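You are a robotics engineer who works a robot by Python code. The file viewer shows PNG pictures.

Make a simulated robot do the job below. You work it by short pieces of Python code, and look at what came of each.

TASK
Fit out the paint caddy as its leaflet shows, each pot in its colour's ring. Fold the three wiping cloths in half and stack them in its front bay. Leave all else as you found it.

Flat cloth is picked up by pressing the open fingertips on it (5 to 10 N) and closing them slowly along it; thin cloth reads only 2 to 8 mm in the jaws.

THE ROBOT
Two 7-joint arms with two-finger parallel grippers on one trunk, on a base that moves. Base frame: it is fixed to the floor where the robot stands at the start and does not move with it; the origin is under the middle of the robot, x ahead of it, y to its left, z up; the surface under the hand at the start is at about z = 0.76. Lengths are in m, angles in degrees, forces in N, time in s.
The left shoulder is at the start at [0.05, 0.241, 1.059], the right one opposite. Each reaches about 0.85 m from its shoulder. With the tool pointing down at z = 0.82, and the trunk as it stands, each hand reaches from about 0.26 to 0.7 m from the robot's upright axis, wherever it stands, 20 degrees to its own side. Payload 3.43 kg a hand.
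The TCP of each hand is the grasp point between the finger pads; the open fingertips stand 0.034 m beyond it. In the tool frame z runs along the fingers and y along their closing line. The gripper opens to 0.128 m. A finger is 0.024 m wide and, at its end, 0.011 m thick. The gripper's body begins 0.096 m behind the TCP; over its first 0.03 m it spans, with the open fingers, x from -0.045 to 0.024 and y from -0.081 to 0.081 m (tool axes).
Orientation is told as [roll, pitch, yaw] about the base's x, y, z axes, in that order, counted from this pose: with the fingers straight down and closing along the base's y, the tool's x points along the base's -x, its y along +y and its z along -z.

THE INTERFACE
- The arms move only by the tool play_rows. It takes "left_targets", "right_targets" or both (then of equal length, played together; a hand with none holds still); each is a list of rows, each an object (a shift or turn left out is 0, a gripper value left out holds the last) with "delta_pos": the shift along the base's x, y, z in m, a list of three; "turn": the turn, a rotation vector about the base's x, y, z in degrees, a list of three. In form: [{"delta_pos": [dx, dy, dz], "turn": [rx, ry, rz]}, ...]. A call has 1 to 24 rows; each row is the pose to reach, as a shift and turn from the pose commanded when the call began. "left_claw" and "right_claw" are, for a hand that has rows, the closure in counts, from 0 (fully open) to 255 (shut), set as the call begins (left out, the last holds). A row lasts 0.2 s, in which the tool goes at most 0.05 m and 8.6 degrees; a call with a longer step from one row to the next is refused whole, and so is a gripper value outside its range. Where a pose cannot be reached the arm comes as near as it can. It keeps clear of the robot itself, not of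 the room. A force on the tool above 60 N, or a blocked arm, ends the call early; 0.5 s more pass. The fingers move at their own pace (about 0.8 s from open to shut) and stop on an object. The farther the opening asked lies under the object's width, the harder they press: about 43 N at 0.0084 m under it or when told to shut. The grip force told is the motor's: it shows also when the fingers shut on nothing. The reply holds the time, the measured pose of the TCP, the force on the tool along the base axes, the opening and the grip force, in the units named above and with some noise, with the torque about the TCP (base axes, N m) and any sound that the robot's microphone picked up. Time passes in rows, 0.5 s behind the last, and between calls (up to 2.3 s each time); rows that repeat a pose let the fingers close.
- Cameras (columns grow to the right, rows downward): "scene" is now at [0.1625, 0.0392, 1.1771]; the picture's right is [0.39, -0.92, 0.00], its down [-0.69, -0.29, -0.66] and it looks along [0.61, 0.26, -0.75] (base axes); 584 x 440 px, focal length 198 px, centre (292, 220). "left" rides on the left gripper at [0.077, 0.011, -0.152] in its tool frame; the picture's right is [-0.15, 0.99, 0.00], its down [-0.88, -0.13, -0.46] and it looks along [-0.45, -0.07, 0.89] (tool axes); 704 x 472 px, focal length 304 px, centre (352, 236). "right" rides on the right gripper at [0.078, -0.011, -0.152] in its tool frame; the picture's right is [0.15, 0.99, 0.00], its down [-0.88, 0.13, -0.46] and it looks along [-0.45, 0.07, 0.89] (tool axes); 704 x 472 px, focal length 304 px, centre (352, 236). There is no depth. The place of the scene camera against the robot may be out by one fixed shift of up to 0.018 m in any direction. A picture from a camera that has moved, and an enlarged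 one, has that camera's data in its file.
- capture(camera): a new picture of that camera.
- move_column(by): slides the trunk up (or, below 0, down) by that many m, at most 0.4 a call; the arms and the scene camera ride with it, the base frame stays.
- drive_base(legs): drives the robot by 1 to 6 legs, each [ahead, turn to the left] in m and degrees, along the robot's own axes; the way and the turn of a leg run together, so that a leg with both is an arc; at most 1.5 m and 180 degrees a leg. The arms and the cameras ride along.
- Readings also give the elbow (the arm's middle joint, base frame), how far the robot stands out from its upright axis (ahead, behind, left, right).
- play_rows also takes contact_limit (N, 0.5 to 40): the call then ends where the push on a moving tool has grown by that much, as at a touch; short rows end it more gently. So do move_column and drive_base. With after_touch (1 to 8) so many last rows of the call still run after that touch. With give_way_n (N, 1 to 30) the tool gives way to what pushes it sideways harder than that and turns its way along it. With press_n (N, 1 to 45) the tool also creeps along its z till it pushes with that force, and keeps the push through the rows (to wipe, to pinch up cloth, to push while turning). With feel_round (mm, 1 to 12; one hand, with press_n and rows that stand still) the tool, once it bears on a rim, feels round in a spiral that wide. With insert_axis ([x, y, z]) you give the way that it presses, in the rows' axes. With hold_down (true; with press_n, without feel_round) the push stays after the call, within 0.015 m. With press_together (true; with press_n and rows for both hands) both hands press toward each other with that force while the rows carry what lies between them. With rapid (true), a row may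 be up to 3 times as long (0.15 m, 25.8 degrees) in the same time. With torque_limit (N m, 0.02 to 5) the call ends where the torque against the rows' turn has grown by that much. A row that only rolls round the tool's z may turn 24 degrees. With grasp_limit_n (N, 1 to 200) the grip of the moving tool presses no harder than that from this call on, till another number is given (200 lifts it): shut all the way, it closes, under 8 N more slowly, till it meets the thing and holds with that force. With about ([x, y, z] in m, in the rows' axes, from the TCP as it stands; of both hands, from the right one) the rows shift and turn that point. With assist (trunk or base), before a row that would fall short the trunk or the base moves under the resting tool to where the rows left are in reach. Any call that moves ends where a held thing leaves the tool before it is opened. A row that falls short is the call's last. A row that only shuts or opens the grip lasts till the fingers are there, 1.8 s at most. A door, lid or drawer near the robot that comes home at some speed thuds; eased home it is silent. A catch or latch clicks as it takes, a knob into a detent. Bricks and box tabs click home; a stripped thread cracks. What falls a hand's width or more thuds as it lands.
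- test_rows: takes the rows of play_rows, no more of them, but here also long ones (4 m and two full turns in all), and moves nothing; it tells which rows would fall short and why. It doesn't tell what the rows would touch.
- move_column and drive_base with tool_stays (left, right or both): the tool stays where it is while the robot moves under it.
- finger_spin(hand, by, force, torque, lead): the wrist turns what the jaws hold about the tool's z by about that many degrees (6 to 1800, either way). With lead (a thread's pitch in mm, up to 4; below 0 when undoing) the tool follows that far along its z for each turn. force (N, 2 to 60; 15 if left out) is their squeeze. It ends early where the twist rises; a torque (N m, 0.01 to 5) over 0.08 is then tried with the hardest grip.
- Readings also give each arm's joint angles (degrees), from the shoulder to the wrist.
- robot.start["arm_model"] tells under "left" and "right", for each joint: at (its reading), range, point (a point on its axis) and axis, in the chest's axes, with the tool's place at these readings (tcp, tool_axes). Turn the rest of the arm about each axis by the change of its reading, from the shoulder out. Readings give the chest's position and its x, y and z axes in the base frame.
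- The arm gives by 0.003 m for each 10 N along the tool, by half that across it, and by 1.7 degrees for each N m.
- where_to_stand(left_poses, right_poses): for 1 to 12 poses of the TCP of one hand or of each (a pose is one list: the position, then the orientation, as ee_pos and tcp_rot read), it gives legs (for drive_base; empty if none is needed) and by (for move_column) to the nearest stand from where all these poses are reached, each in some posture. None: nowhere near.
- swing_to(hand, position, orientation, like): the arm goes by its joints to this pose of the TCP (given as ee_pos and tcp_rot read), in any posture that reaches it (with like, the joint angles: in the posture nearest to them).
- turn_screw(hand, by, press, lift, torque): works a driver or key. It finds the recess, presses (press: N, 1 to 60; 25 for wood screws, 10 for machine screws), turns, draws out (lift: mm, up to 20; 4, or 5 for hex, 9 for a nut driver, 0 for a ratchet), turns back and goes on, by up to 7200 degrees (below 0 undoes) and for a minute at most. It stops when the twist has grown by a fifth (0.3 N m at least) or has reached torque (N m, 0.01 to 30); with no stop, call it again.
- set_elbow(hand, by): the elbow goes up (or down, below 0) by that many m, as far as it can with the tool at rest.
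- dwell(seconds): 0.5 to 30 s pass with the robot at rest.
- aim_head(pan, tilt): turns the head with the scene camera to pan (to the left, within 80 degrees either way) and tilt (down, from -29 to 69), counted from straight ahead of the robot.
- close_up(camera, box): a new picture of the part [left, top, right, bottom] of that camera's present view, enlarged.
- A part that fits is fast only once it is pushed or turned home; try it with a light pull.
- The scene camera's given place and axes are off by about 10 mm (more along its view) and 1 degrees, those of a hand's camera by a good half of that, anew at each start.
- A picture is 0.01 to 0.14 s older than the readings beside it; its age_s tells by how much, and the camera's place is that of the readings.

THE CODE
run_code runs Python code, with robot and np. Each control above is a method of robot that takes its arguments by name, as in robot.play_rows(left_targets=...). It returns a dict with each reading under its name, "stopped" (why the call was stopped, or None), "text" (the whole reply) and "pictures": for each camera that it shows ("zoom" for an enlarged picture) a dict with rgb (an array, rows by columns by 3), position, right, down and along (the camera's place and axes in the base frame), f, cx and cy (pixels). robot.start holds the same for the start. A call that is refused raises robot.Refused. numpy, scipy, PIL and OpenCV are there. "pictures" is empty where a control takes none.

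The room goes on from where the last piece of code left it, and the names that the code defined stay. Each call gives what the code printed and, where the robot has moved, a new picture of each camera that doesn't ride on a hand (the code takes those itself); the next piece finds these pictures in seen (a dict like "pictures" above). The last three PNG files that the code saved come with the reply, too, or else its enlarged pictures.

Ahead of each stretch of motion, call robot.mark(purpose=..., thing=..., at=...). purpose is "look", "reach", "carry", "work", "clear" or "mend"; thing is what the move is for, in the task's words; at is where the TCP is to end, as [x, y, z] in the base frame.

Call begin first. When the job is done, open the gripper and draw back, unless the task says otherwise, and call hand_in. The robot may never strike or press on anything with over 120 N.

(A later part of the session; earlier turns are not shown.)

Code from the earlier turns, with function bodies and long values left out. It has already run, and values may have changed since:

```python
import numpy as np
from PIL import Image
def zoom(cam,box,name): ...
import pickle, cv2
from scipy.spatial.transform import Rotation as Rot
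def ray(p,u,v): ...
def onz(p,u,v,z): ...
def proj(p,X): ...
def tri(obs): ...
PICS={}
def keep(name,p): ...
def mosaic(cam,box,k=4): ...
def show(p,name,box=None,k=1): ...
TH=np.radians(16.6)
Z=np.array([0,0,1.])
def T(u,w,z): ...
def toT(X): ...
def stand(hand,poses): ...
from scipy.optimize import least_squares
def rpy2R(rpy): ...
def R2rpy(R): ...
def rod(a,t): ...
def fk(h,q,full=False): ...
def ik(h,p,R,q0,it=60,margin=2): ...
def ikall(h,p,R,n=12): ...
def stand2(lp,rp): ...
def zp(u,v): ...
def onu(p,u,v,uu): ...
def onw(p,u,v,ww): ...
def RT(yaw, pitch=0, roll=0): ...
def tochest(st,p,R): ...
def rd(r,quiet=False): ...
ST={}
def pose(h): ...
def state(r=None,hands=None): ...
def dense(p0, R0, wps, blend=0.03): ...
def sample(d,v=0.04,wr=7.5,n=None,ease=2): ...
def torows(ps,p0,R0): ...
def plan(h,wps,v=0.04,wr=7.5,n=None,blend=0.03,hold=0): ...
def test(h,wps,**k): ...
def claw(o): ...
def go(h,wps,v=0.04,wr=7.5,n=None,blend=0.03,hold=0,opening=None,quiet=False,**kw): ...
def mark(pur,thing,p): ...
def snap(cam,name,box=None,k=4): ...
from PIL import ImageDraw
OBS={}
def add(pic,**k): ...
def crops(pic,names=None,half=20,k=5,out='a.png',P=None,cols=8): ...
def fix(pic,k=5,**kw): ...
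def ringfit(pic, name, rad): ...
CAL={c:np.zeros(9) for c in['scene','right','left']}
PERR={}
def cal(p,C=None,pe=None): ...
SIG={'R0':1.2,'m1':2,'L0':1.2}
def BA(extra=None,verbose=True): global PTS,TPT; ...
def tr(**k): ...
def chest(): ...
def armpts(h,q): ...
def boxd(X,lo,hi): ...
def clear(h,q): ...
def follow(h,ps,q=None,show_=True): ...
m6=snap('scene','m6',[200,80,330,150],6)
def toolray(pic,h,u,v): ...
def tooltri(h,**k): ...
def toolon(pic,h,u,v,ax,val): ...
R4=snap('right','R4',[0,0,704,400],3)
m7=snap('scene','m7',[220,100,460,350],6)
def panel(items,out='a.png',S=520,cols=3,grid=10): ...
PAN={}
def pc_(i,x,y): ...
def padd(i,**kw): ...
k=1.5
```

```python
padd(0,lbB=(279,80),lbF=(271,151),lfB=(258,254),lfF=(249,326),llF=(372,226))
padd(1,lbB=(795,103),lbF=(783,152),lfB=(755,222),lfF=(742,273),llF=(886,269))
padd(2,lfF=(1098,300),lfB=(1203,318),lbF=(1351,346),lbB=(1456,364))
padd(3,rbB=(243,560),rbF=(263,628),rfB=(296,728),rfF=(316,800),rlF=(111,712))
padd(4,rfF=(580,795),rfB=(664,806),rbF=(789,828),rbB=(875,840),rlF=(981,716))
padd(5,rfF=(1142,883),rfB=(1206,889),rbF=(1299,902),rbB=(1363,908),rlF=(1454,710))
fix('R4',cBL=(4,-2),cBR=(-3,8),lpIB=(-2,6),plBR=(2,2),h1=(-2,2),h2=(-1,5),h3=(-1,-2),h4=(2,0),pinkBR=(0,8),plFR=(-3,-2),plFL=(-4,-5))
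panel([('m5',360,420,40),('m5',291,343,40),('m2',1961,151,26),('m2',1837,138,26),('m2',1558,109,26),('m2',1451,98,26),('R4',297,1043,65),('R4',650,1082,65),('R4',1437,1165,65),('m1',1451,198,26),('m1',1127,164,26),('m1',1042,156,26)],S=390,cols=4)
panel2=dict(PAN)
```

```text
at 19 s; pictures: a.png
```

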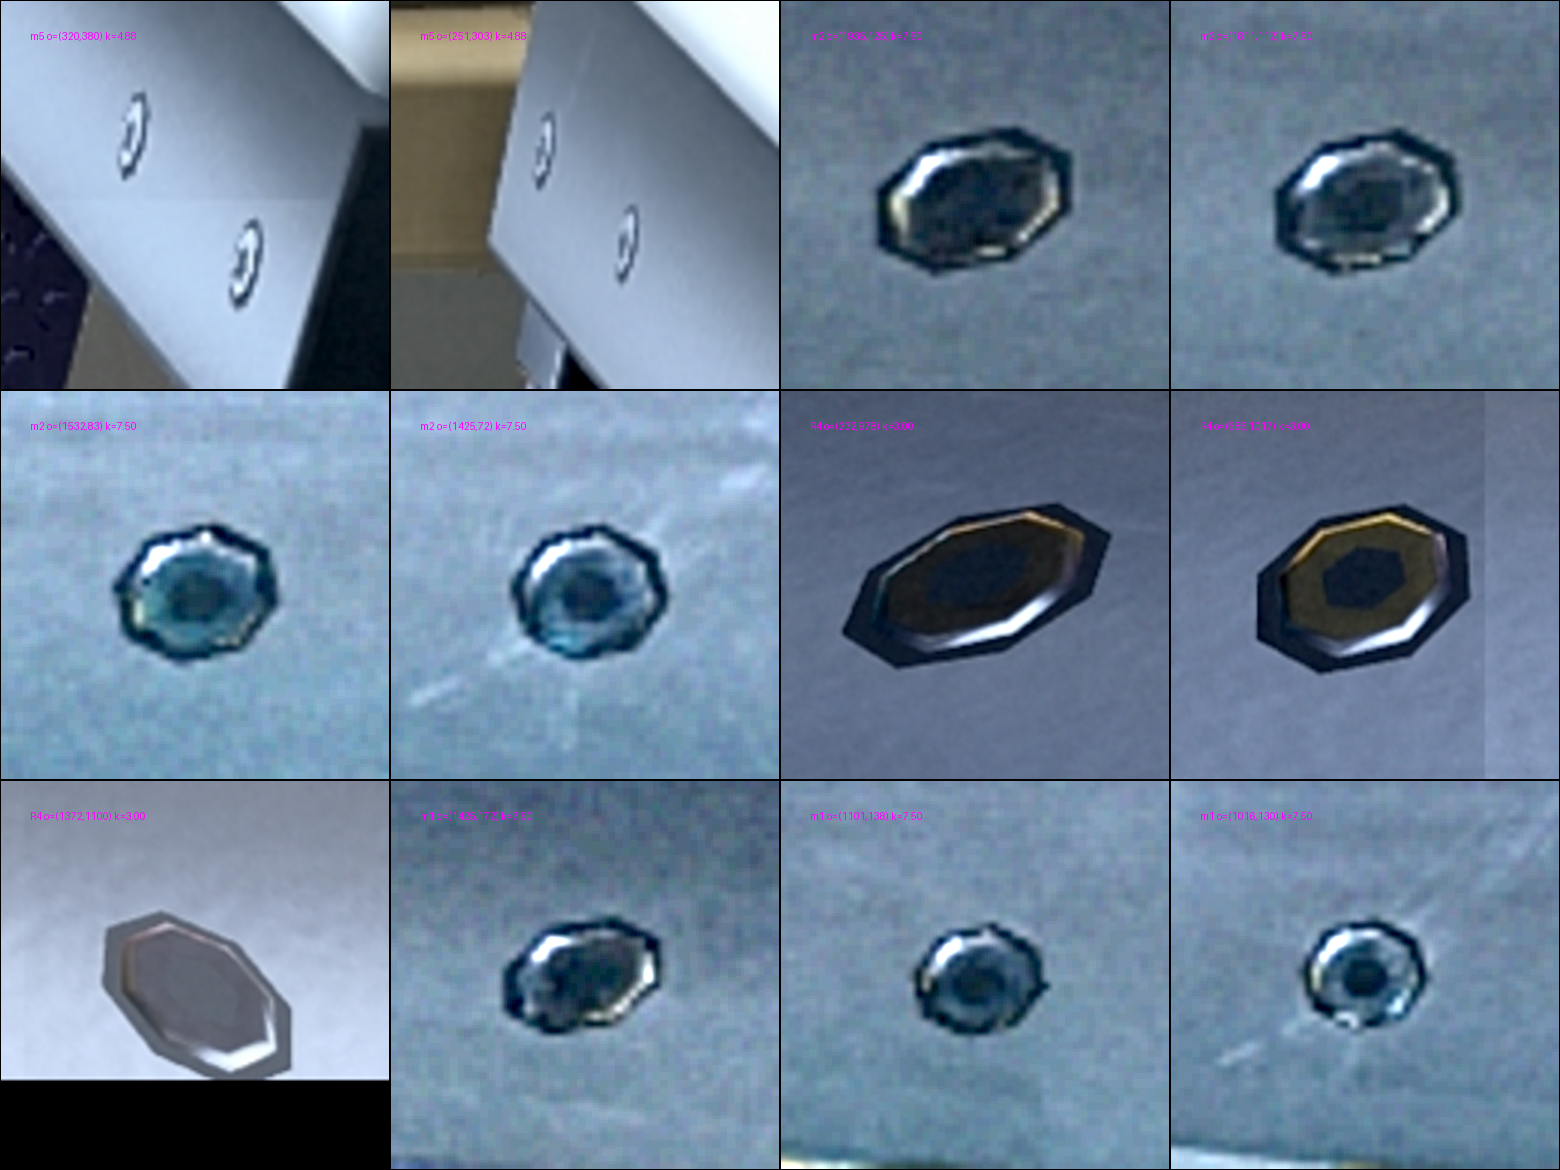

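```python
TOBS=[]
def tadd(i,n,m,x,y,h='right'): TOBS.append((PAN[i][0],h,n,np.array(m,float),*pc_(i,x,y)))
tadd(0,'sO',(1,-1,1),246,264);tadd(0,'sI',(1,-1,1),132,135);tadd(1,'sI',(1,1,1),627,244);tadd(1,'sO',(1,1,1),544,151)
tadd(2,'sO',(1,-1,1),974,201);tadd(3,'sI',(1,-1,1),1368,202);tadd(4,'sI',(1,1,1),195,592);tadd(5,'sO',(1,1,1),589,592)
tadd(6,'sO',(1,-1,1),977,587);tadd(7,'sI',(1,-1,1),1363,589);tadd(8,'sI',(1,1,1),198,998)
tadd(9,'sO',(1,-1,1),582,974);tadd(10,'sI',(1,1,1),979,979);tadd(11,'sO',(1,1,1),1364,975)
TP0={'sO':(np.array([0.0238,0.055,-0.108]),np.array([0.0005,0.003,0.003])),'sI':(np.array([0.0238,0.03,-0.108]),np.array([0.0005,0.003,0.003])),'tip':(np.array([0.012,0.064,0.034]),np.array([0.0007,0.0005,0.0005]))}
import inspect
def BA(extra=None,verbose=True):
    global PTS,TPT
    names=[n for n in OBS if len(OBS[n])>=2]
    pics=sorted({q for n in names for q in OBS[n]}|{t[0] for t in TOBS})
    X0=np.array([tri([(cal(PICS[q]),*uv) for q,uv in OBS[n].items()])[0] for n in names])
    cams=['scene','right','left'];tn=list(TP0)
    x0=np.r_[np.concatenate([CAL[c] for c in cams]),np.zeros(6*len(pics)),X0.ravel(),np.array([TP0[t][0] for t in tn]).ravel()]
    def un(x):
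        C={c:x[9*i:9*i+9] for i,c in enumerate(cams)};o=27
        pe={q:x[o+6*i:o+6*i+6] for i,q in enumerate(pics)};o+=6*len(pics)
        P={n:x[o+3*i:o+3*i+3] for i,n in enumerate(names)};o+=3*len(names)
        TP={n:x[o+3*i:o+3*i+3] for i,n in enumerate(tn)}
        return C,pe,P,TP
    byp={q:[n for n in names if q in OBS[n]] for q in pics}
    TR=[(np.array(PICS[t[0]]['ST'][t[1]+'_ee_pos']),rpy2R(PICS[t[0]]['ST'][t[1]+'_tcp_rot'])) for t in TOBS]
    def res(x,det=False):
        C,pe,P,TP=un(x);out=[];D={}
        cp={q:cal(PICS[q],C,pe[q]) for q in pics};c0={}
        for q in pics:
            if byp[q]:
                e=proj(cp[q],np.array([P[n] for n in byp[q]]))-np.array([OBS[n][q] for n in byp[q]])
                out.append(e.ravel()/SIG.get(q,0.6));D[q]=dict(zip(byp[q],e))
            out.append(pe[q]/np.r_[[0.001]*3,[0.0006]*3])
        for (q,h,n,m,u,v),(p,R) in zip(TOBS,TR):
            X=p+R@(TP[n]*m)
            if PICS[q]['cam']==h:
                if q not in c0: c0[q]=cal(PICS[q],C,np.zeros(6))
                cq=c0[q]
            else: cq=cp[q]
            e=proj(cq,X)[0]-[u,v];out.append(e/2.0);D.setdefault(q,{})[h[0]+':'+n+str(m[:2])]=e
        for n in tn: out.append((TP[n]-TP0[n][0])/TP0[n][1])
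        out.append(C['scene']/np.r_[[0.015]*3,0.007,0.007,0.012,[0.01]*3])
        for c in['right','left']: out.append(C[c]/np.r_[[0.008]*3,0.004,0.004,0.006,[0.01]*3])
        if extra: out.append(np.array(extra(P)))
        return D if det else np.concatenate(out)
    f=least_squares(res,x0,loss='soft_l1',f_scale=2,x_scale=0.001,max_nfev=25)
    C,pe,PTS,TPT=un(f.x)
    for c in cams: CAL[c]=C[c].copy()
    for q in pics: PERR[id(PICS[q])]=pe[q].copy()
    if verbose:
        for c in cams: print(c,np.degrees(CAL[c][:3]).round(2),(CAL[c][3:]*1e3).round(1))
        print(TPT)
        for q,d in res(f.x,True).items():
            e=np.array(list(d.values()));print(q,'rms',np.sqrt((e**2).mean()).round(2),'pe',np.degrees(pe[q][:3]).round(2),(pe[q][3:]*1e3).round(1),{n:v.round(1).tolist() for n,v in d.items() if np.abs(v).max()>2})
    return PTS
panel([('R4',740,610,78),('R4',1335,690,78)],S=780,cols=2,out='b.png')
def level(P):
    z=lambda n:P[n][2]
    o=[z('cBL')-z('cBR'),z('cBL')-z('cFL'),z('cBR')-z('cFR'),z('lpIF')-z('rpIF'),z('plBL')-z('plFR'),z('plBR')-z('plFL'),z('plBL')-z('plBR')]
    return np.array(o)/0.0004
P=BA(level)
for n in P: print(n,toT(P[n]))
```

```text
Traceback (most recent call last):
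  File "code31", line 44, in BA
    f=least_squares(res,x0,loss='soft_l1',f_scale=2,x_scale=0.001,max_nfev=25)
  File "code31", line 42, in res
    if extra: out.append(np.array(extra(P)))
                                  ~~~~~^^^
  File "code31", line 57, in level
    o=[z('cBL')-z('cBR'),z('cBL')-z('cFL'),z('cBR')-z('cFR'),z('lpIF')-z('rpIF'),z('plBL')-z('plFR'),z('plBR')-z('plFL'),z('plBL')-z('plBR')]
                                                                                                               ~^^^^^^^^
  File "code31", line 56, in <lambda>
    z=lambda n:P[n][2]
               ~^^^
KeyError: 'plFL'
at 19 s; pictures: b.png
```

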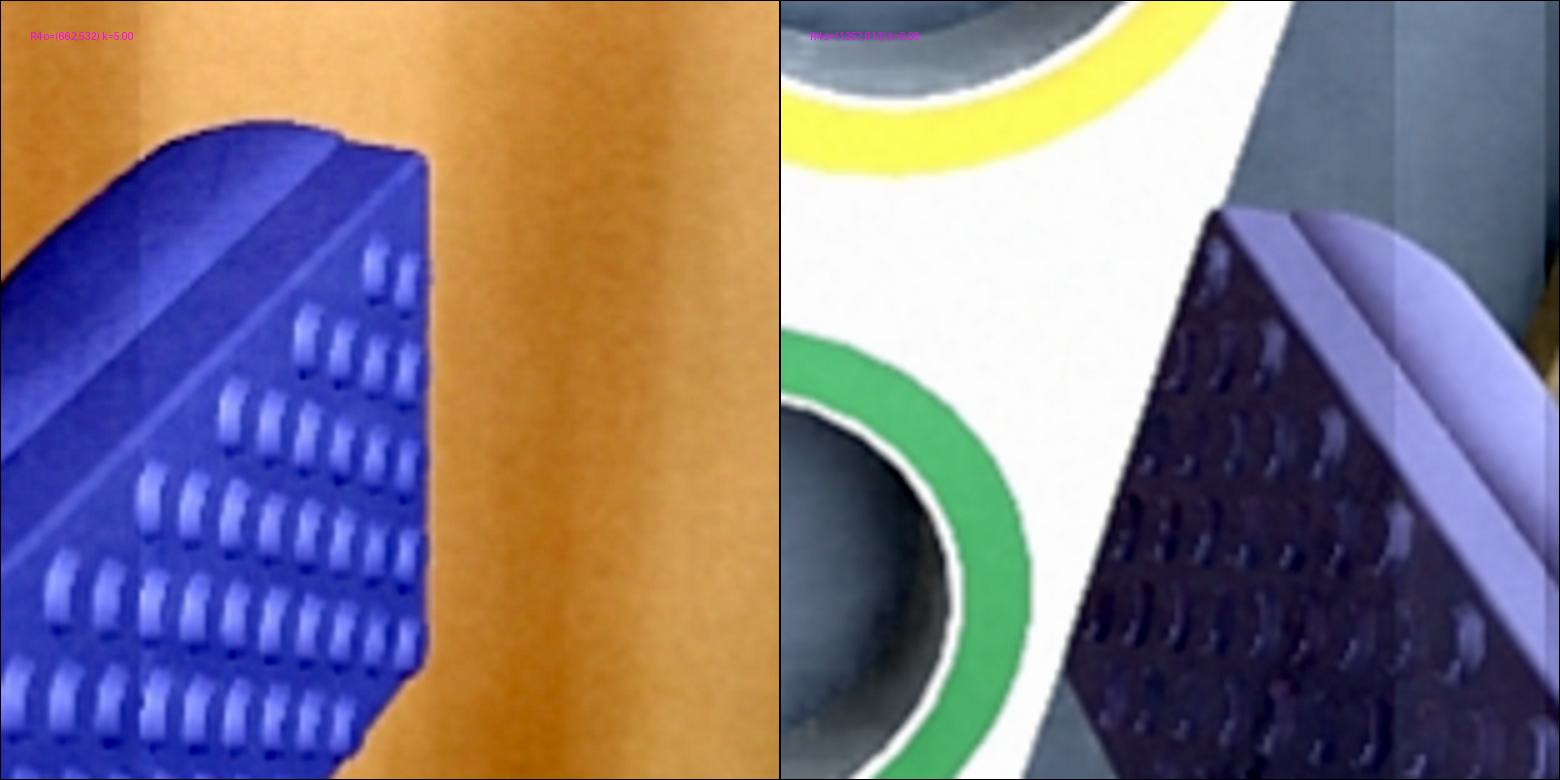

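```python
tadd(0,'tip',(1,-1,1),429,152);tadd(0,'tip',(-1,-1,1),428,663);tadd(1,'tip',(1,1,1),1210,207);tadd(1,'tip',(-1,1,1),1063,668)
def level(P):
    z=lambda n:P[n][2]
    o=[z('cBL')-z('cBR'),z('cBL')-z('cFL'),z('cBR')-z('cFR'),z('lpIF')-z('rpIF'),z('plBL')-z('plFR'),z('plBL')-z('plBR')]
    return np.array(o)/0.0004
P=BA(level)
for n in P: print(n,toT(P[n]))
```

```text
scene [-0.58 -0.22  0.49] [ 0.1 -2.5 16.8 -0.6 -2.3 -3.6]
right [ 0.22 -0.12 -0.56] [ 4.1 -3.6 -0.2 -0.  -0.   0. ]
left [-0. -0.  0.] [-0. -0.  0. -0.  0.  0.]
{'sO': array([ 0.0237,  0.0535, -0.1055]), 'sI': array([ 0.0237,  0.0293, -0.1055]), 'tip': array([0.0119, 0.0648, 0.0338])}
R0 rms 1.1 pe [-0.02 -0.01 -0.01] [ 0.1 -0.2  0.2] {}
R3 rms 0.18 pe [0.02 0.01 0.  ] [-0.   0.  -0.1] {}
R4 rms 0.31 pe [-0.   -0.02 -0.  ] [-0.2  0.2 -0.4] {}
m1 rms 0.78 pe [ 0.02 -0.   -0.01] [-0.2  0.   0. ] {}
m3 rms 0.71 pe [-0.03 -0.    0.  ] [ 0.2  0.  -0.1] {'lpIB': [5.2, 1.4]}
m4 rms 0.51 pe [ 0.01  0.   -0.01] [ 0.1 -0.2  0.1] {'lpIB': [3.5, -1.8]}
m5 rms 0.2 pe [0.   0.   0.01] [-0.   0.1 -0.1] {}
m2 rms 0.36 pe [-0. -0.  0.] [ 0. -0.  0.] {}
cBL [0.7587 0.1969 0.82  ]
cBR [ 0.7564 -0.1334  0.82  ]
cFL [0.4591 0.1989 0.8199]
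lpOF [0.6095 0.2067 0.9099]
lpIF [0.609  0.189  0.9104]
lpIB [0.6579 0.1892 0.9044]
lpOB [0.6544 0.2072 0.9084]
rpIB [ 0.6503 -0.1239  0.9104]
rpOB [ 0.6505 -0.1417  0.91  ]
rpOF [ 0.6066 -0.141   0.9104]
rpIF [ 0.6065 -0.1237  0.9105]
plBL [0.8945 0.1922 0.7713]
plBR [ 0.8924 -0.1181  0.7711]
rR [0.8617 0.1455 0.7715]
rY [0.8613 0.0734 0.7715]
rG [0.8607 0.0012 0.7716]
rB [ 0.8601 -0.0709  0.7716]
h1 [0.8097 0.1629 0.7717]
h2 [0.8094 0.1079 0.7712]
h3 [ 0.8084 -0.0324  0.7712]
h4 [ 0.8079 -0.0874  0.7712]
stFR [ 0.8178 -0.4037  0.7942]
stBL [ 0.8552 -0.2043  0.7942]
pinkBR [0.9925 0.224  0.7609]
hoTR [ 0.944  -0.0193  0.7885]
hoTL [0.9428 0.1001 0.7903]
cFR [ 0.4563 -0.131   0.8201]
teFL [ 0.458  -0.1801  0.7602]
teBL [ 0.71   -0.193   0.7615]
teBR [ 0.6999 -0.4436  0.7605]
teFR [ 0.4496 -0.4329  0.7566]
plFR [ 0.7873 -0.1172  0.7712]
lbB [0.6427 0.1809 0.8199]
lbF [0.6357 0.1809 0.82  ]
lfB [0.626  0.1811 0.8201]
lfF [0.6191 0.181  0.8202]
llF [0.643  0.1769 0.7928]
rbB [ 0.6401 -0.1159  0.8199]
rbF [ 0.6334 -0.1158  0.82  ]
rfB [ 0.6237 -0.1158  0.82  ]
rfF [ 0.617  -0.1158  0.82  ]
rlF [ 0.6406 -0.1118  0.7929]
at 19 s; pictures: none, as the robot has not moved
```

```python
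del OBS['lpIB']['R4']
P=BA(level,verbose=False)
panel([('R4',1775,305,52),('R4',1645,290,52),('R4',1385,1020,78),('m4',215,220,65),('m4',722,205,65),('R3',945,390,40)],out='a.png')
```

```text
at 19 s; pictures: a.png
```

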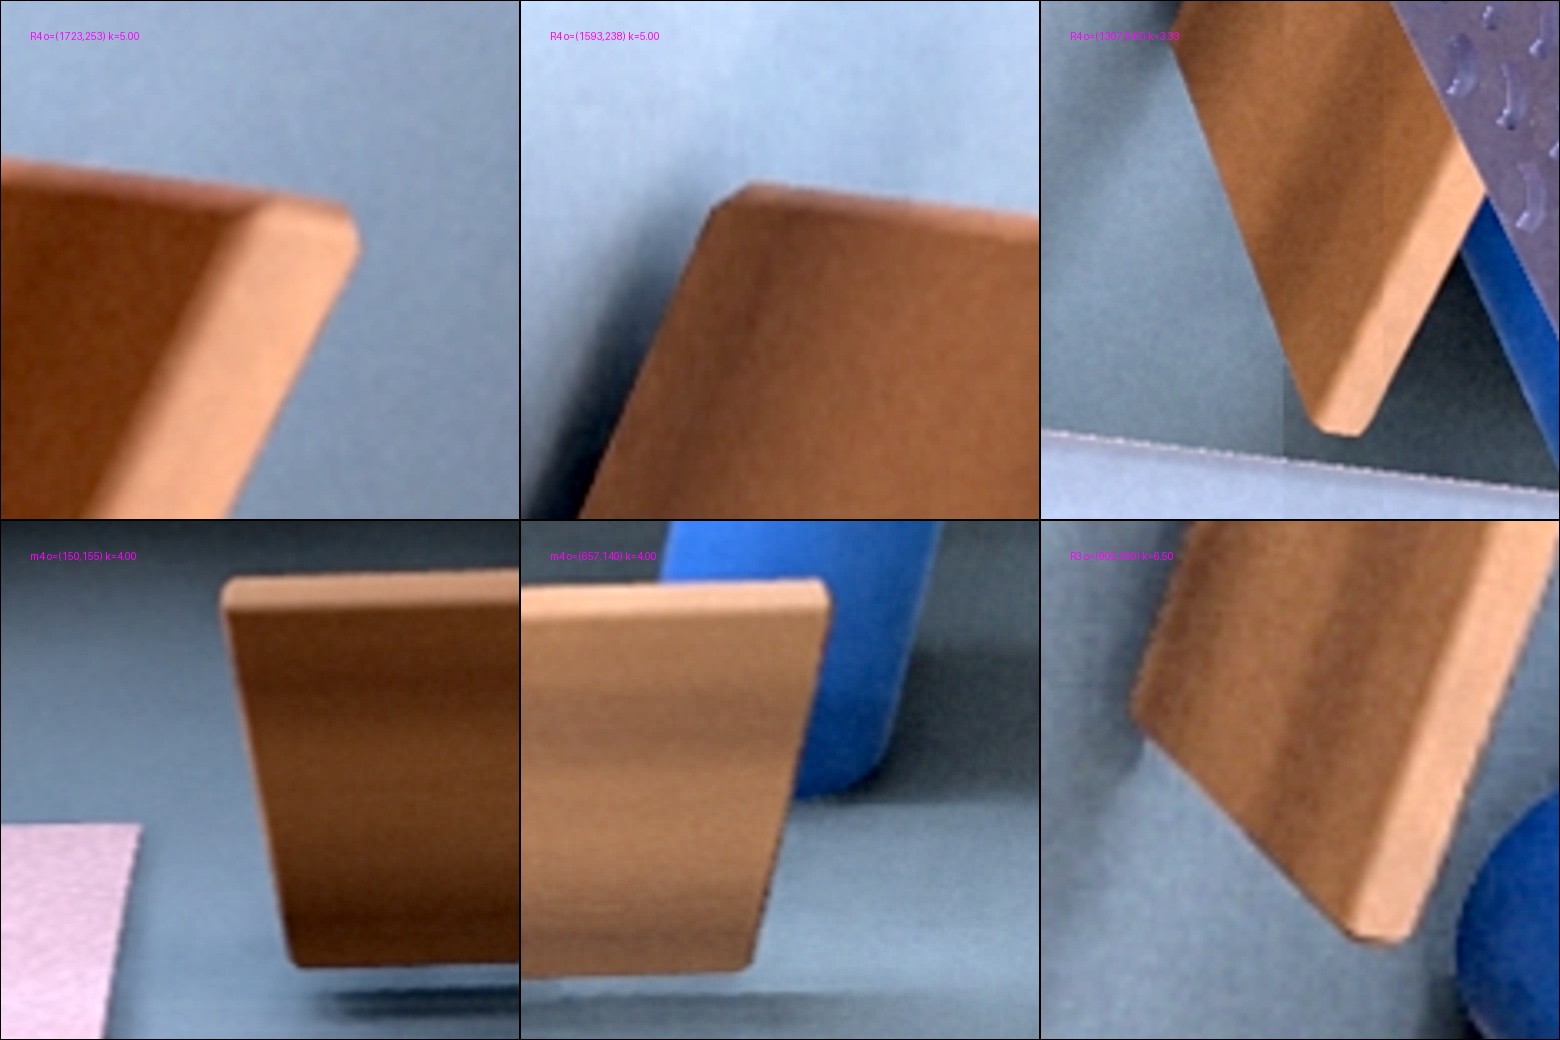

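```python
from scipy.ndimage import map_coordinates as mc
import itertools
_G={}
def gimg(pic):
    if pic not in _G or _G[pic][0] is not PICS[pic]: _G[pic]=(PICS[pic],cv2.GaussianBlur(np.sqrt(PICS[pic]['rgb'].astype(np.float32)+4)*16,(0,0),0.9))
    return _G[pic][1]
def edge_search(pic,q,nrm,rng_):
    g=gimg(pic);s=np.arange(-rng_-1,rng_+1.01,0.25)
    pts=q[:,None,:]+s[None,:,None]*nrm[:,None,:]
    tang=np.stack([-nrm[:,1],nrm[:,0]],1)
    val=0
    for o in(-1.5,0,1.5):
        pp=pts+o*tang[:,None,:]
        val=val+np.stack([mc(g[...,c],[pp[...,1],pp[...,0]],order=1,mode='nearest') for c in range(3)],-1)/3
    d=np.linalg.norm(val[:,4:]-val[:,:-4],axis=-1);ss=s[2:-2]
    j=d.argmax(1);ok=(j>0)&(j<len(ss)-1)&(d.max(1)>4)
    H,W=g.shape[:2];ok&=(q[:,0]>3)&(q[:,1]>3)&(q[:,0]<W-3)&(q[:,1]<H-3)
    return q+ss[j][:,None]*nrm,ok
def box_samples(cam,c,R,hd,r,step=0.004,edges=None):
    o=R.T@(cam['position']-c);h=np.array(hd)-r;out=[]
    for a in range(3):
        b,d=[i for i in range(3) if i!=a]
        for sb,sd in itertools.product((-1,1),(-1,1)):
            vb=sb*o[b]>h[b];vd=sd*o[d]>h[d]
            if (vb!=vd and edges is None) or (edges is not None and (a,sb,sd) in edges):
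                n=int(np.clip(2*h[a]/step,3,30))
                for t in np.linspace(-0.9,0.9,n): out.append((a,sb,sd,t))
    return out
def box_pts(cam,c,R,hd,r,smp):
    h=np.array(hd)-r;S=np.array(smp);a=S[:,0].astype(int);n=len(S);L=np.zeros((n,3));O=np.zeros((n,3));I=np.arange(n)
    b=np.where(a==0,1,0);d=np.where(a==2,1,2)
    L[I,a]=S[:,3]*h[a];L[I,b]=S[:,1]*h[b];L[I,d]=S[:,2]*h[d];O[I,b]=S[:,1];O[I,d]=S[:,2]
    X=c+L@R.T;E=R.T[a];N=np.cross(X-cam['position'],E);N/=np.linalg.norm(N,axis=1)[:,None]
    N*=np.sign((N*(O@R.T)).sum(1))[:,None];X=X+r*N
    q=proj(cam,X);t=proj(cam,X+1e-3*E)-q;t/=np.linalg.norm(t,axis=1)[:,None]
    return q,np.stack([-t[:,1],t[:,0]],1)
def RTz(rv): return rod(Z,TH)@Rot.from_euler('xyz',rv,degrees=True).as_matrix()
def fitbox(pics,x0,sig,r=0.0015,ranges=(6,3,2),out=None,pose_of=None,edges=None,step=0.004):
    # x = centre (T frame), rpy (deg), full dims
    x0=np.array(x0,float);x=x0.copy();sig=np.array(sig,float)
    def un(x,pic): 
        c,R=T(*x[:3]),RTz(x[3:6])
        if pose_of: c,R=pose_of(pic,c,R)
        return c,R,x[6:9]/2
    cams={p:cal(PICS[p]) for p in pics}
    for rg in ranges:
        data=[]
        for p in pics:
            smp=box_samples(cams[p],*un(x,p),r,step,edges=None if edges is None else edges.get(p));q,n=box_pts(cams[p],*un(x,p),r,smp)
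            e,ok=edge_search(p,q,n,rg)
            if ok.any(): data.append((p,[s for s,k in zip(smp,ok) if k],e[ok]))
        def res(x):
            o=[]
            for p,smp,e in data:
                q,n=box_pts(cams[p],*un(x,p),r,smp);o.append(((e-q)*n).sum(1))
            return np.concatenate(o)
        def full(x):
            e=res(x)/0.5;return np.r_[np.sign(e)*np.sqrt(np.log1p(e*e)),(x-x0)/sig]
        f=least_squares(full,x,x_scale=np.r_[[1e-3]*3,[0.5]*3,[1e-3]*3]);x=f.x
    e=res(x);print('fit',x.round(4),'n',len(e),'med',np.median(np.abs(e)).round(2))
    if out:
        ims=[]
        for p,smp,e in data:
            q,n=box_pts(cams[p],*un(x,p),r,smp);lo=np.maximum(q.min(0)-20,0).astype(int);hi=(q.max(0)+20).astype(int)
            im=Image.fromarray(PICS[p]['rgb']).crop((*lo,*hi));k=min(760/im.width,760/im.height);im=im.resize((int(im.width*k),int(im.height*k)),Image.BICUBIC);d=ImageDraw.Draw(im)
            for a,b,nn in zip(q,e,n):
                xx,yy=(a-lo+0.5)*k;d.ellipse([xx-1.5,yy-1.5,xx+1.5,yy+1.5],fill=(0,255,0) if abs((b-a)@nn)<0.8 else (255,0,0))
            ims.append(im)
        W=Image.new('RGB',(760*min(2,len(ims)),760*((len(ims)+1)//2)))
        for i,im in enumerate(ims): W.paste(im,(760*(i%2),760*(i//2)))
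        W.save(out)
    return x
print(tr(R4=pc_(0,262,200),m4=pc_(3,220,612)),tr(R4=pc_(2,1318,432),m4=pc_(4,832,607),R3=pc_(5,1352,940)))
print(tr(R4=pc_(1,722,182),m4=pc_(3,292,968)),tr(R4=pc_(2,1170,40),m4=pc_(4,752,970),R3=pc_(5,1128,722)))
DV=fitbox(['m4','m3','R3','R4'],[0.951,0.041,0.803,0,0,-0.3,0.008,0.311,0.07],[0.005,0.005,0.005,1,3,1,0.002,0.005,0.005],out='a.png')
```

```text
(array([0.9478, 0.1958, 0.8373]), [[0.0, -1.1], [0.4, -0.2]]) (array([ 0.9458, -0.114 ,  0.8384]), [[0.3, -0.3], [0.3, -0.3], [-0.3, -0.2]])
(array([0.9466, 0.1955, 0.7693]), [[-0.0, 0.7], [-0.3, 0.1]]) (array([ 0.9453, -0.1142,  0.7685]), [[0.0, 0.6], [-0.2, 0.5], [0.3, -0.1]])
fit [ 0.9489  0.0409  0.8039 -0.0402  0.1312 -0.4004  0.0068  0.31    0.0717] n 316 med 0.25
at 19 s; pictures: a.png
```

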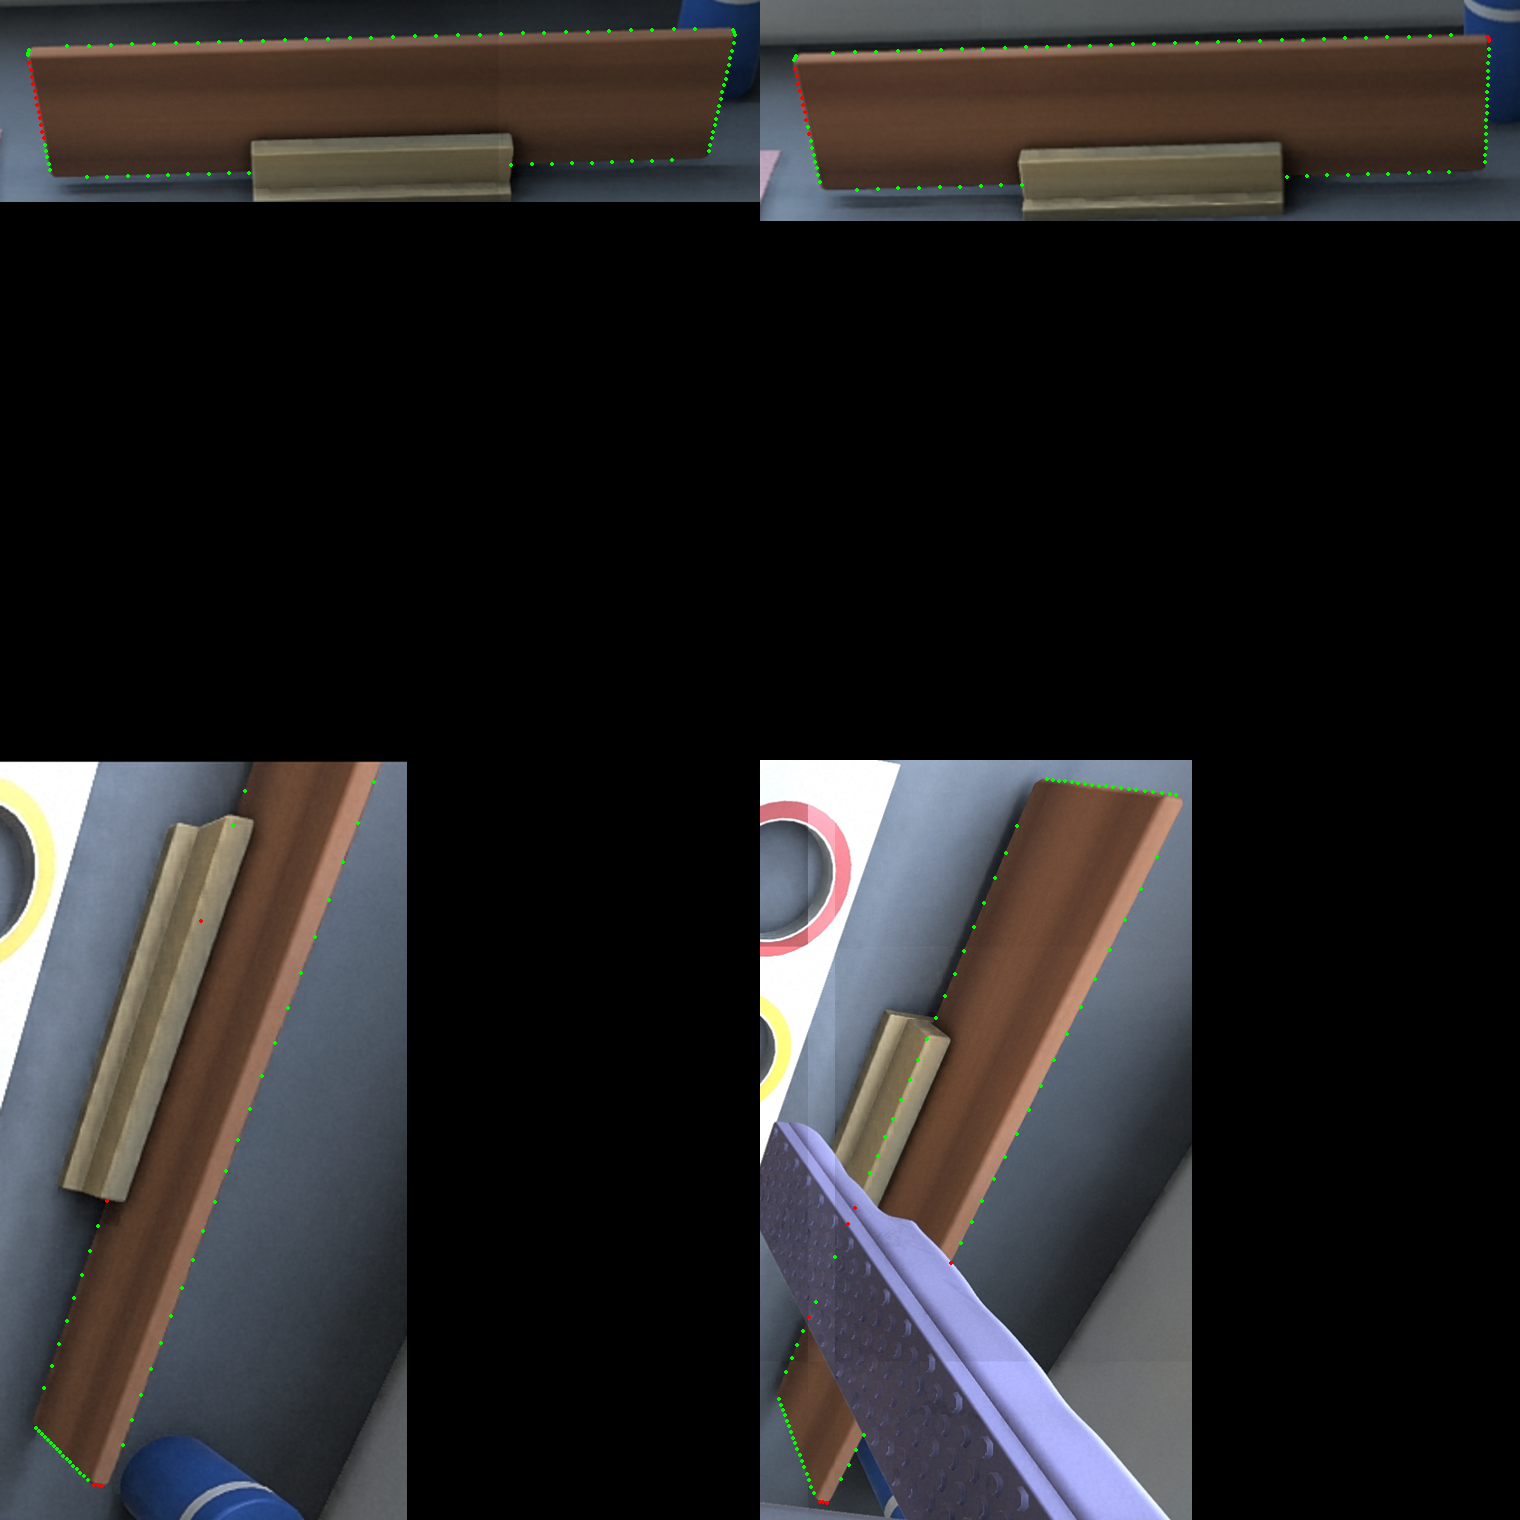

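```python
Rd=RT(-90.4,18)
wps=[(T(0.875,0.055,0.892),Rd),(T(0.922,0.049,0.887),Rd,0.015),(T(0.9489,0.045,0.855),Rd,0.015),(T(0.9489,0.045,0.835),Rd)]
ps=plan('right',wps,v=0.025)
q=np.array(ST['right_joint angles'])
for p_ in ps:
    q=follow('right',[p_],q,False);print(toT(p_[0]).round(3),clear('right',q),q.round())
for p_ in [(T(0.9489,0.045,0.865),Rd),(T(0.92,0.045,0.875),Rd),(T(0.88,0.045,0.885),Rd),(T(0.84,0.045,0.895),Rd),(T(0.78,0.04,0.905),Rd),(T(0.63,0.037,0.90),Rd),(T(0.63,0.037,0.835),Rd)]:
    q=follow('right',[p_],q,False);print(toT(p_[0]).round(3),clear('right',q),q.round())
test('right',wps,v=0.025)
```

```text
[0.777 0.096 0.953] (0.124, array([ 0.711, -0.182,  1.186]), array([0.777, 0.112, 1.188])) [ 96.  57. -94.  99. -87.  94.  -9.]
[0.796 0.088 0.941] (0.113, array([ 0.713, -0.174,  1.184]), array([0.796, 0.115, 1.175])) [ 95.  56. -96.  94. -89.  95. -12.]
[0.816 0.08  0.929] (0.103, array([ 0.715, -0.164,  1.18 ]), array([0.816, 0.118, 1.161])) [ 94.  54. -97.  88. -90.  95. -16.]
[0.835 0.071 0.917] (0.093, array([ 0.717, -0.153,  1.177]), array([0.835, 0.122, 1.147])) [ 93.  52. -98.  83. -92.  96. -19.]
[0.855 0.063 0.905] (0.085, array([ 0.719, -0.14 ,  1.172]), array([0.855, 0.125, 1.132])) [  92.   49. -100.   76.  -93.   96.  -23.]
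[0.876 0.056 0.895] (0.078, array([ 0.72 , -0.126,  1.168]), array([0.876, 0.126, 1.12 ])) [  91.   47. -101.   69.  -94.   96.  -27.]
[0.899 0.052 0.889] (0.072, array([ 0.721, -0.111,  1.164]), array([0.9  , 0.125, 1.114])) [  90.   44. -101.   61.  -94.   95.  -33.]
[0.922 0.049 0.884] (0.068, array([ 0.72 , -0.094,  1.159]), array([0.923, 0.122, 1.108])) [  89.   41. -101.   52.  -95.   94.  -38.]
[0.939 0.046 0.866] (0.072, array([ 0.718, -0.076,  1.148]), array([0.94 , 0.119, 1.091])) [  86.   37. -101.   43.  -94.   91.  -43.]
[0.949 0.045 0.845] (0.084, array([ 0.715, -0.058,  1.134]), array([0.949, 0.118, 1.069])) [  83.   34. -101.   35.  -94.   89.  -47.]
[0.949 0.045 0.835] (0.09, array([ 0.713, -0.055,  1.129]), array([0.949, 0.118, 1.059])) [  82.   33. -101.   34.  -94.   88.  -48.]
[0.949 0.045 0.865] (0.074, array([ 0.716, -0.064,  1.145]), array([0.949, 0.118, 1.089])) [  86.   35. -101.   38.  -94.   91.  -47.]
[0.92  0.045 0.875] (0.068, array([ 0.72 , -0.099,  1.156]), array([0.92 , 0.118, 1.099])) [  88.   42. -102.   54.  -95.   93.  -38.]
[0.88  0.045 0.885] (0.075, array([ 0.72 , -0.13 ,  1.165]), array([0.88 , 0.118, 1.109])) [  90.   48. -101.   69.  -94.   95.  -28.]
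[0.84  0.045 0.895] (0.09, array([ 0.717, -0.152,  1.17 ]), array([0.84 , 0.118, 1.119])) [  91.   52. -101.   81.  -94.   97.  -20.]
[0.78  0.04  0.905] (0.122, array([ 0.713, -0.177,  1.174]), array([0.78 , 0.113, 1.129])) [  93.   56. -101.   97.  -92.   99.   -9.]
[0.63  0.037 0.9  ] (0.16, array([ 0.713, -0.176,  1.169]), array([0.63 , 0.11 , 1.124])) [  91.   56. -100.  126.  -89.   99.   20.]
[0.63  0.037 0.835] (0.159, array([ 0.714, -0.167,  1.142]), array([0.63, 0.11, 1.06])) [  84.   54. -105.  122.  -98.   92.   20.]
11 rows: every row is in reach
at 19 s; pictures: scene
```

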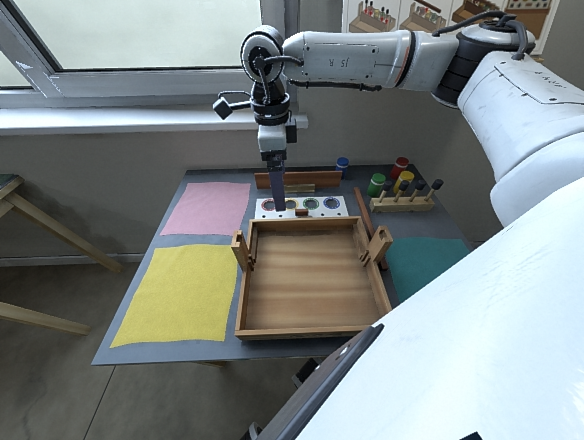

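```python
mark('reach','divider',T(0.9489,0.045,0.835))
r=go('right',wps,v=0.025,opening=0.085)
print(toT(ST['right_elbow']),ST['chest position'],clear('right',ST['right_joint angles']))
R5=snap('right','R5',[0,0,704,400],2)
m8=snap('scene','m8',[220,100,400,230],6)
show(R5,'a.png');show(m8,'b.png')
```

```text
right T [0.9489 0.0437 0.8351] rpyT [  0.  -17.8 -90.4] F [-3.8  1.5  0.6] M [-0.37 -0.53  0.74] open 0.0846 grip 0.0 q [  82.   34. -100.   34.  -95.   88.  -48.]
  >> right joints allow a turn about the tool's z of: [220.0, -120.0]
[ 0.7134 -0.0572  1.128 ] [0.1951, 0.1048, 1.1694] (0.088, array([ 0.714, -0.058,  1.128]), array([0.95 , 0.115, 1.06 ]))
at 22 s; pictures: scene, a.png, b.png
```

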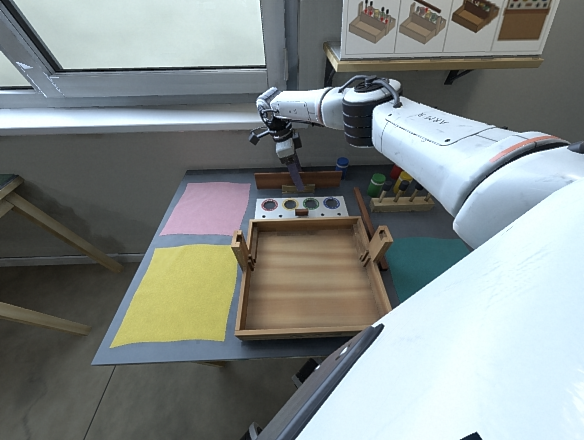

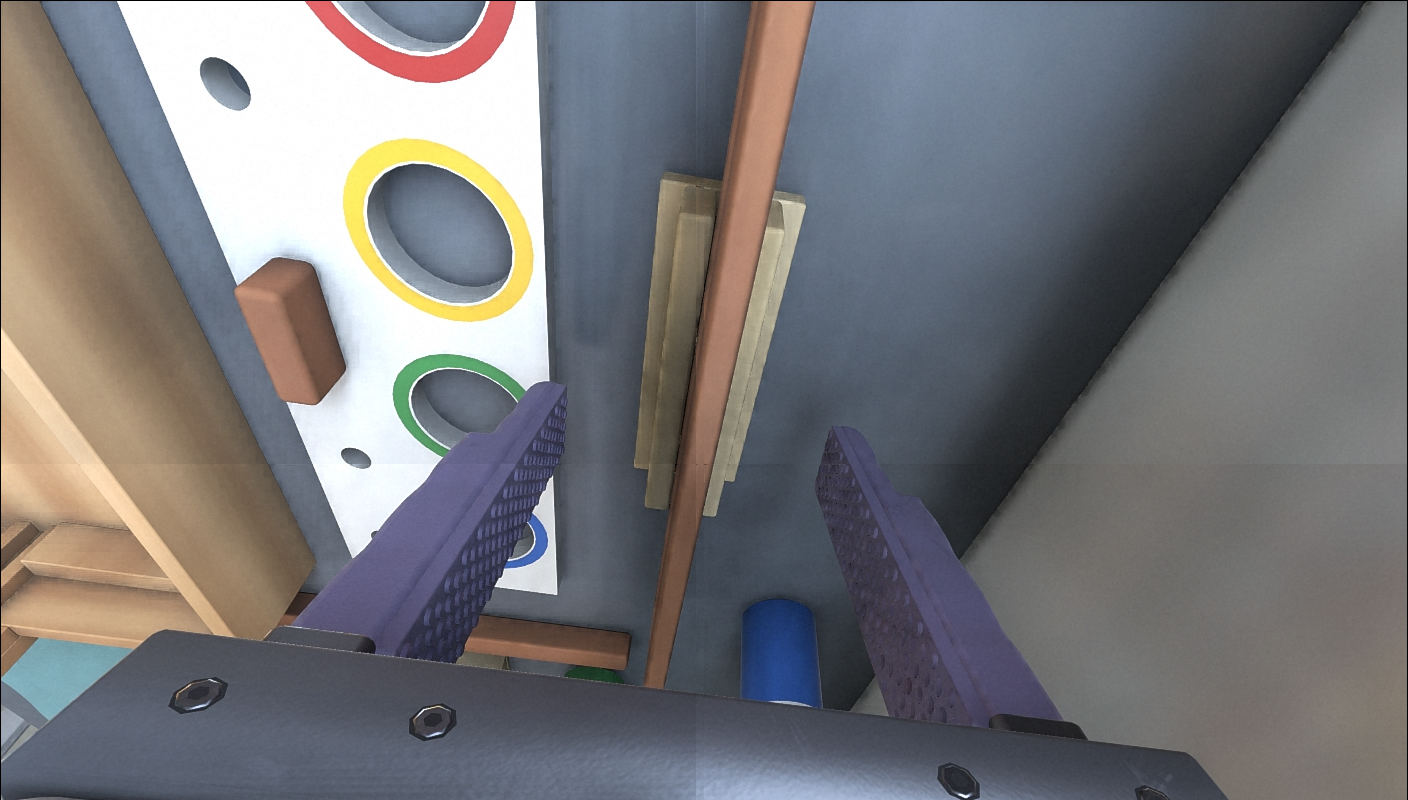

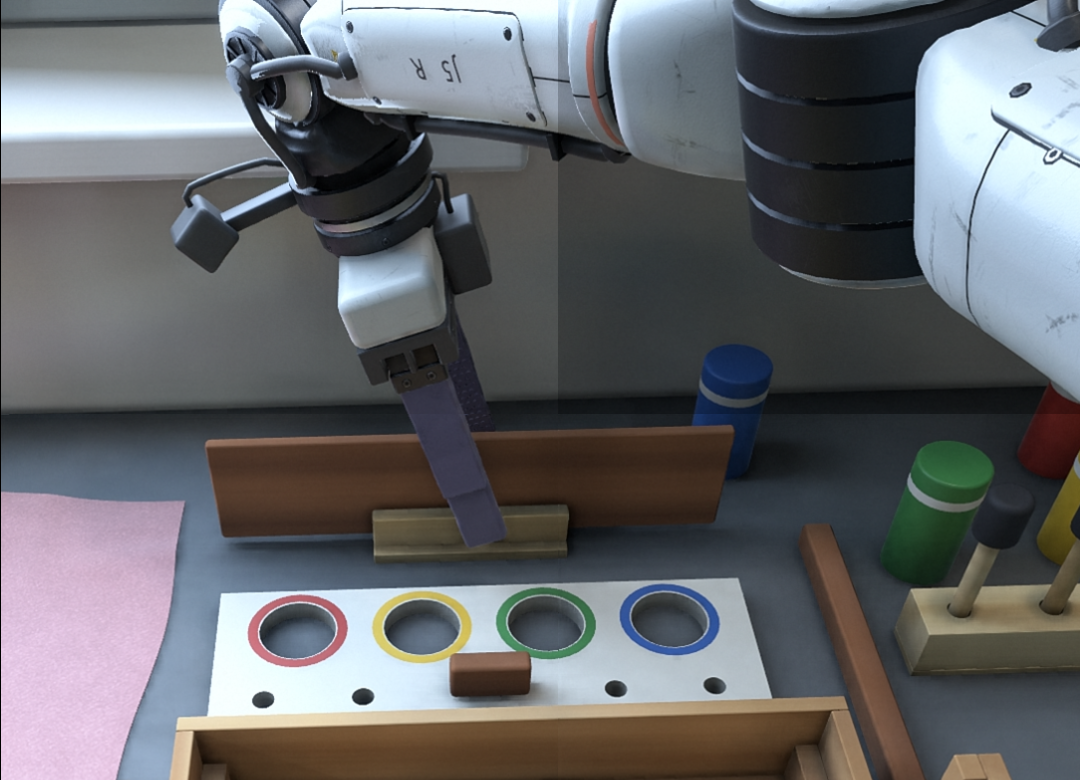

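```python
x=fitbox(['R5'],DV,[0.003,1e-5,1e-5,1e-3,1e-3,1,0.001,1e-5,1e-5],ranges=(6,3))
print('h2 reproj',proj(cal(R5),PTS['h2']),'plBR',proj(cal(R5),PTS['plBR']),'h3',proj(cal(R5),PTS['h3']))
def grip(h,opening=0.0,n=1,**kw):
    return rd(robot.play_rows(**{h+'_targets':[{'delta_pos':[0,0,0]}]*n,h+'_claw':claw(opening)},**kw))
if abs(x[0]-0.9489)<0.0015:
    r=grip('right',0.0)
```

```text
fit [ 0.949   0.0409  0.8039 -0.0402  0.1312 -0.399   0.0077  0.31    0.0717] n 63 med 0.27
h2 reproj [[227.1045  84.3613]] plBR [[558.3705 593.7201]] h3 [[357.0906 457.4107]]
right T [0.9485 0.0442 0.835 ] rpyT [ -0.  -17.8 -90.3] F [-2.7  0.8 -0.3] M [-0.52 -0.54  0.76] open 0.0072 grip 43.3 q [  82.   34. -100.   35.  -95.   88.  -48.]
  >> right joints allow a turn about the tool's z of: [220.0, -120.0]
at 23 s; pictures: scene
```

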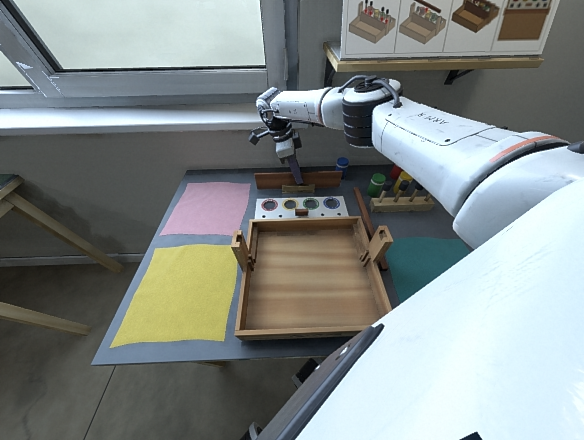

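```python
pg,Rg=pose('right')
HELD=(Rg.T@(T(*DV[:3])-pg),Rg.T@RTz(DV[3:6]))
mark('carry','divider',T(0.6293,0.0359,0.835))
Rd2=RT(-90.44,17.8)
r=go('right',[(T(0.9485,0.0442,0.872),Rd2,0.008),(T(0.88,0.042,0.888),Rd2),(T(0.80,0.036,0.90),Rd2),(T(0.668,0.0359,0.898),Rd2)],v=0.028)
m9=snap('scene','m9',[220,180,420,300],6)
R6=snap('right','R6',[0,0,704,400],2)
p_,R_=pose('right');c=toT(p_+R_@HELD[0]);e=Rot.from_matrix(rod(Z,-TH)@R_@HELD[1]).as_euler('xyz',degrees=True);print('predicted',c,e)
x=fitbox(['m9','R6'],np.r_[c,e,0.0075,0.31,0.0717],[0.002,0.002,0.002,1,0.5,1,0.0005,2e-4,2e-4],ranges=(6,3,2),out='c.png')
show(m9,'a.png');show(R6,'b.png')
```

```text
right T [0.6672 0.036  0.898 ] rpyT [  0.  -17.8 -90.4] F [-2.5  0.6 -0.8] M [-0.4  -0.7   0.62] open 0.0072 grip 43.4 q [  91.   58. -101.  120.  -90.   99.   13.]
  >> right joints allow a turn about the tool's z of: [160.0, -180.0]
predicted [0.6676 0.0327 0.8669] [-0.0402  0.1312 -0.5004]
fit [ 0.6672  0.0323  0.8664 -0.0822  0.1453 -0.4055  0.0077  0.3098  0.071 ] n 132 med 0.25
at 26 s; pictures: scene, c.png, a.png, b.png
```

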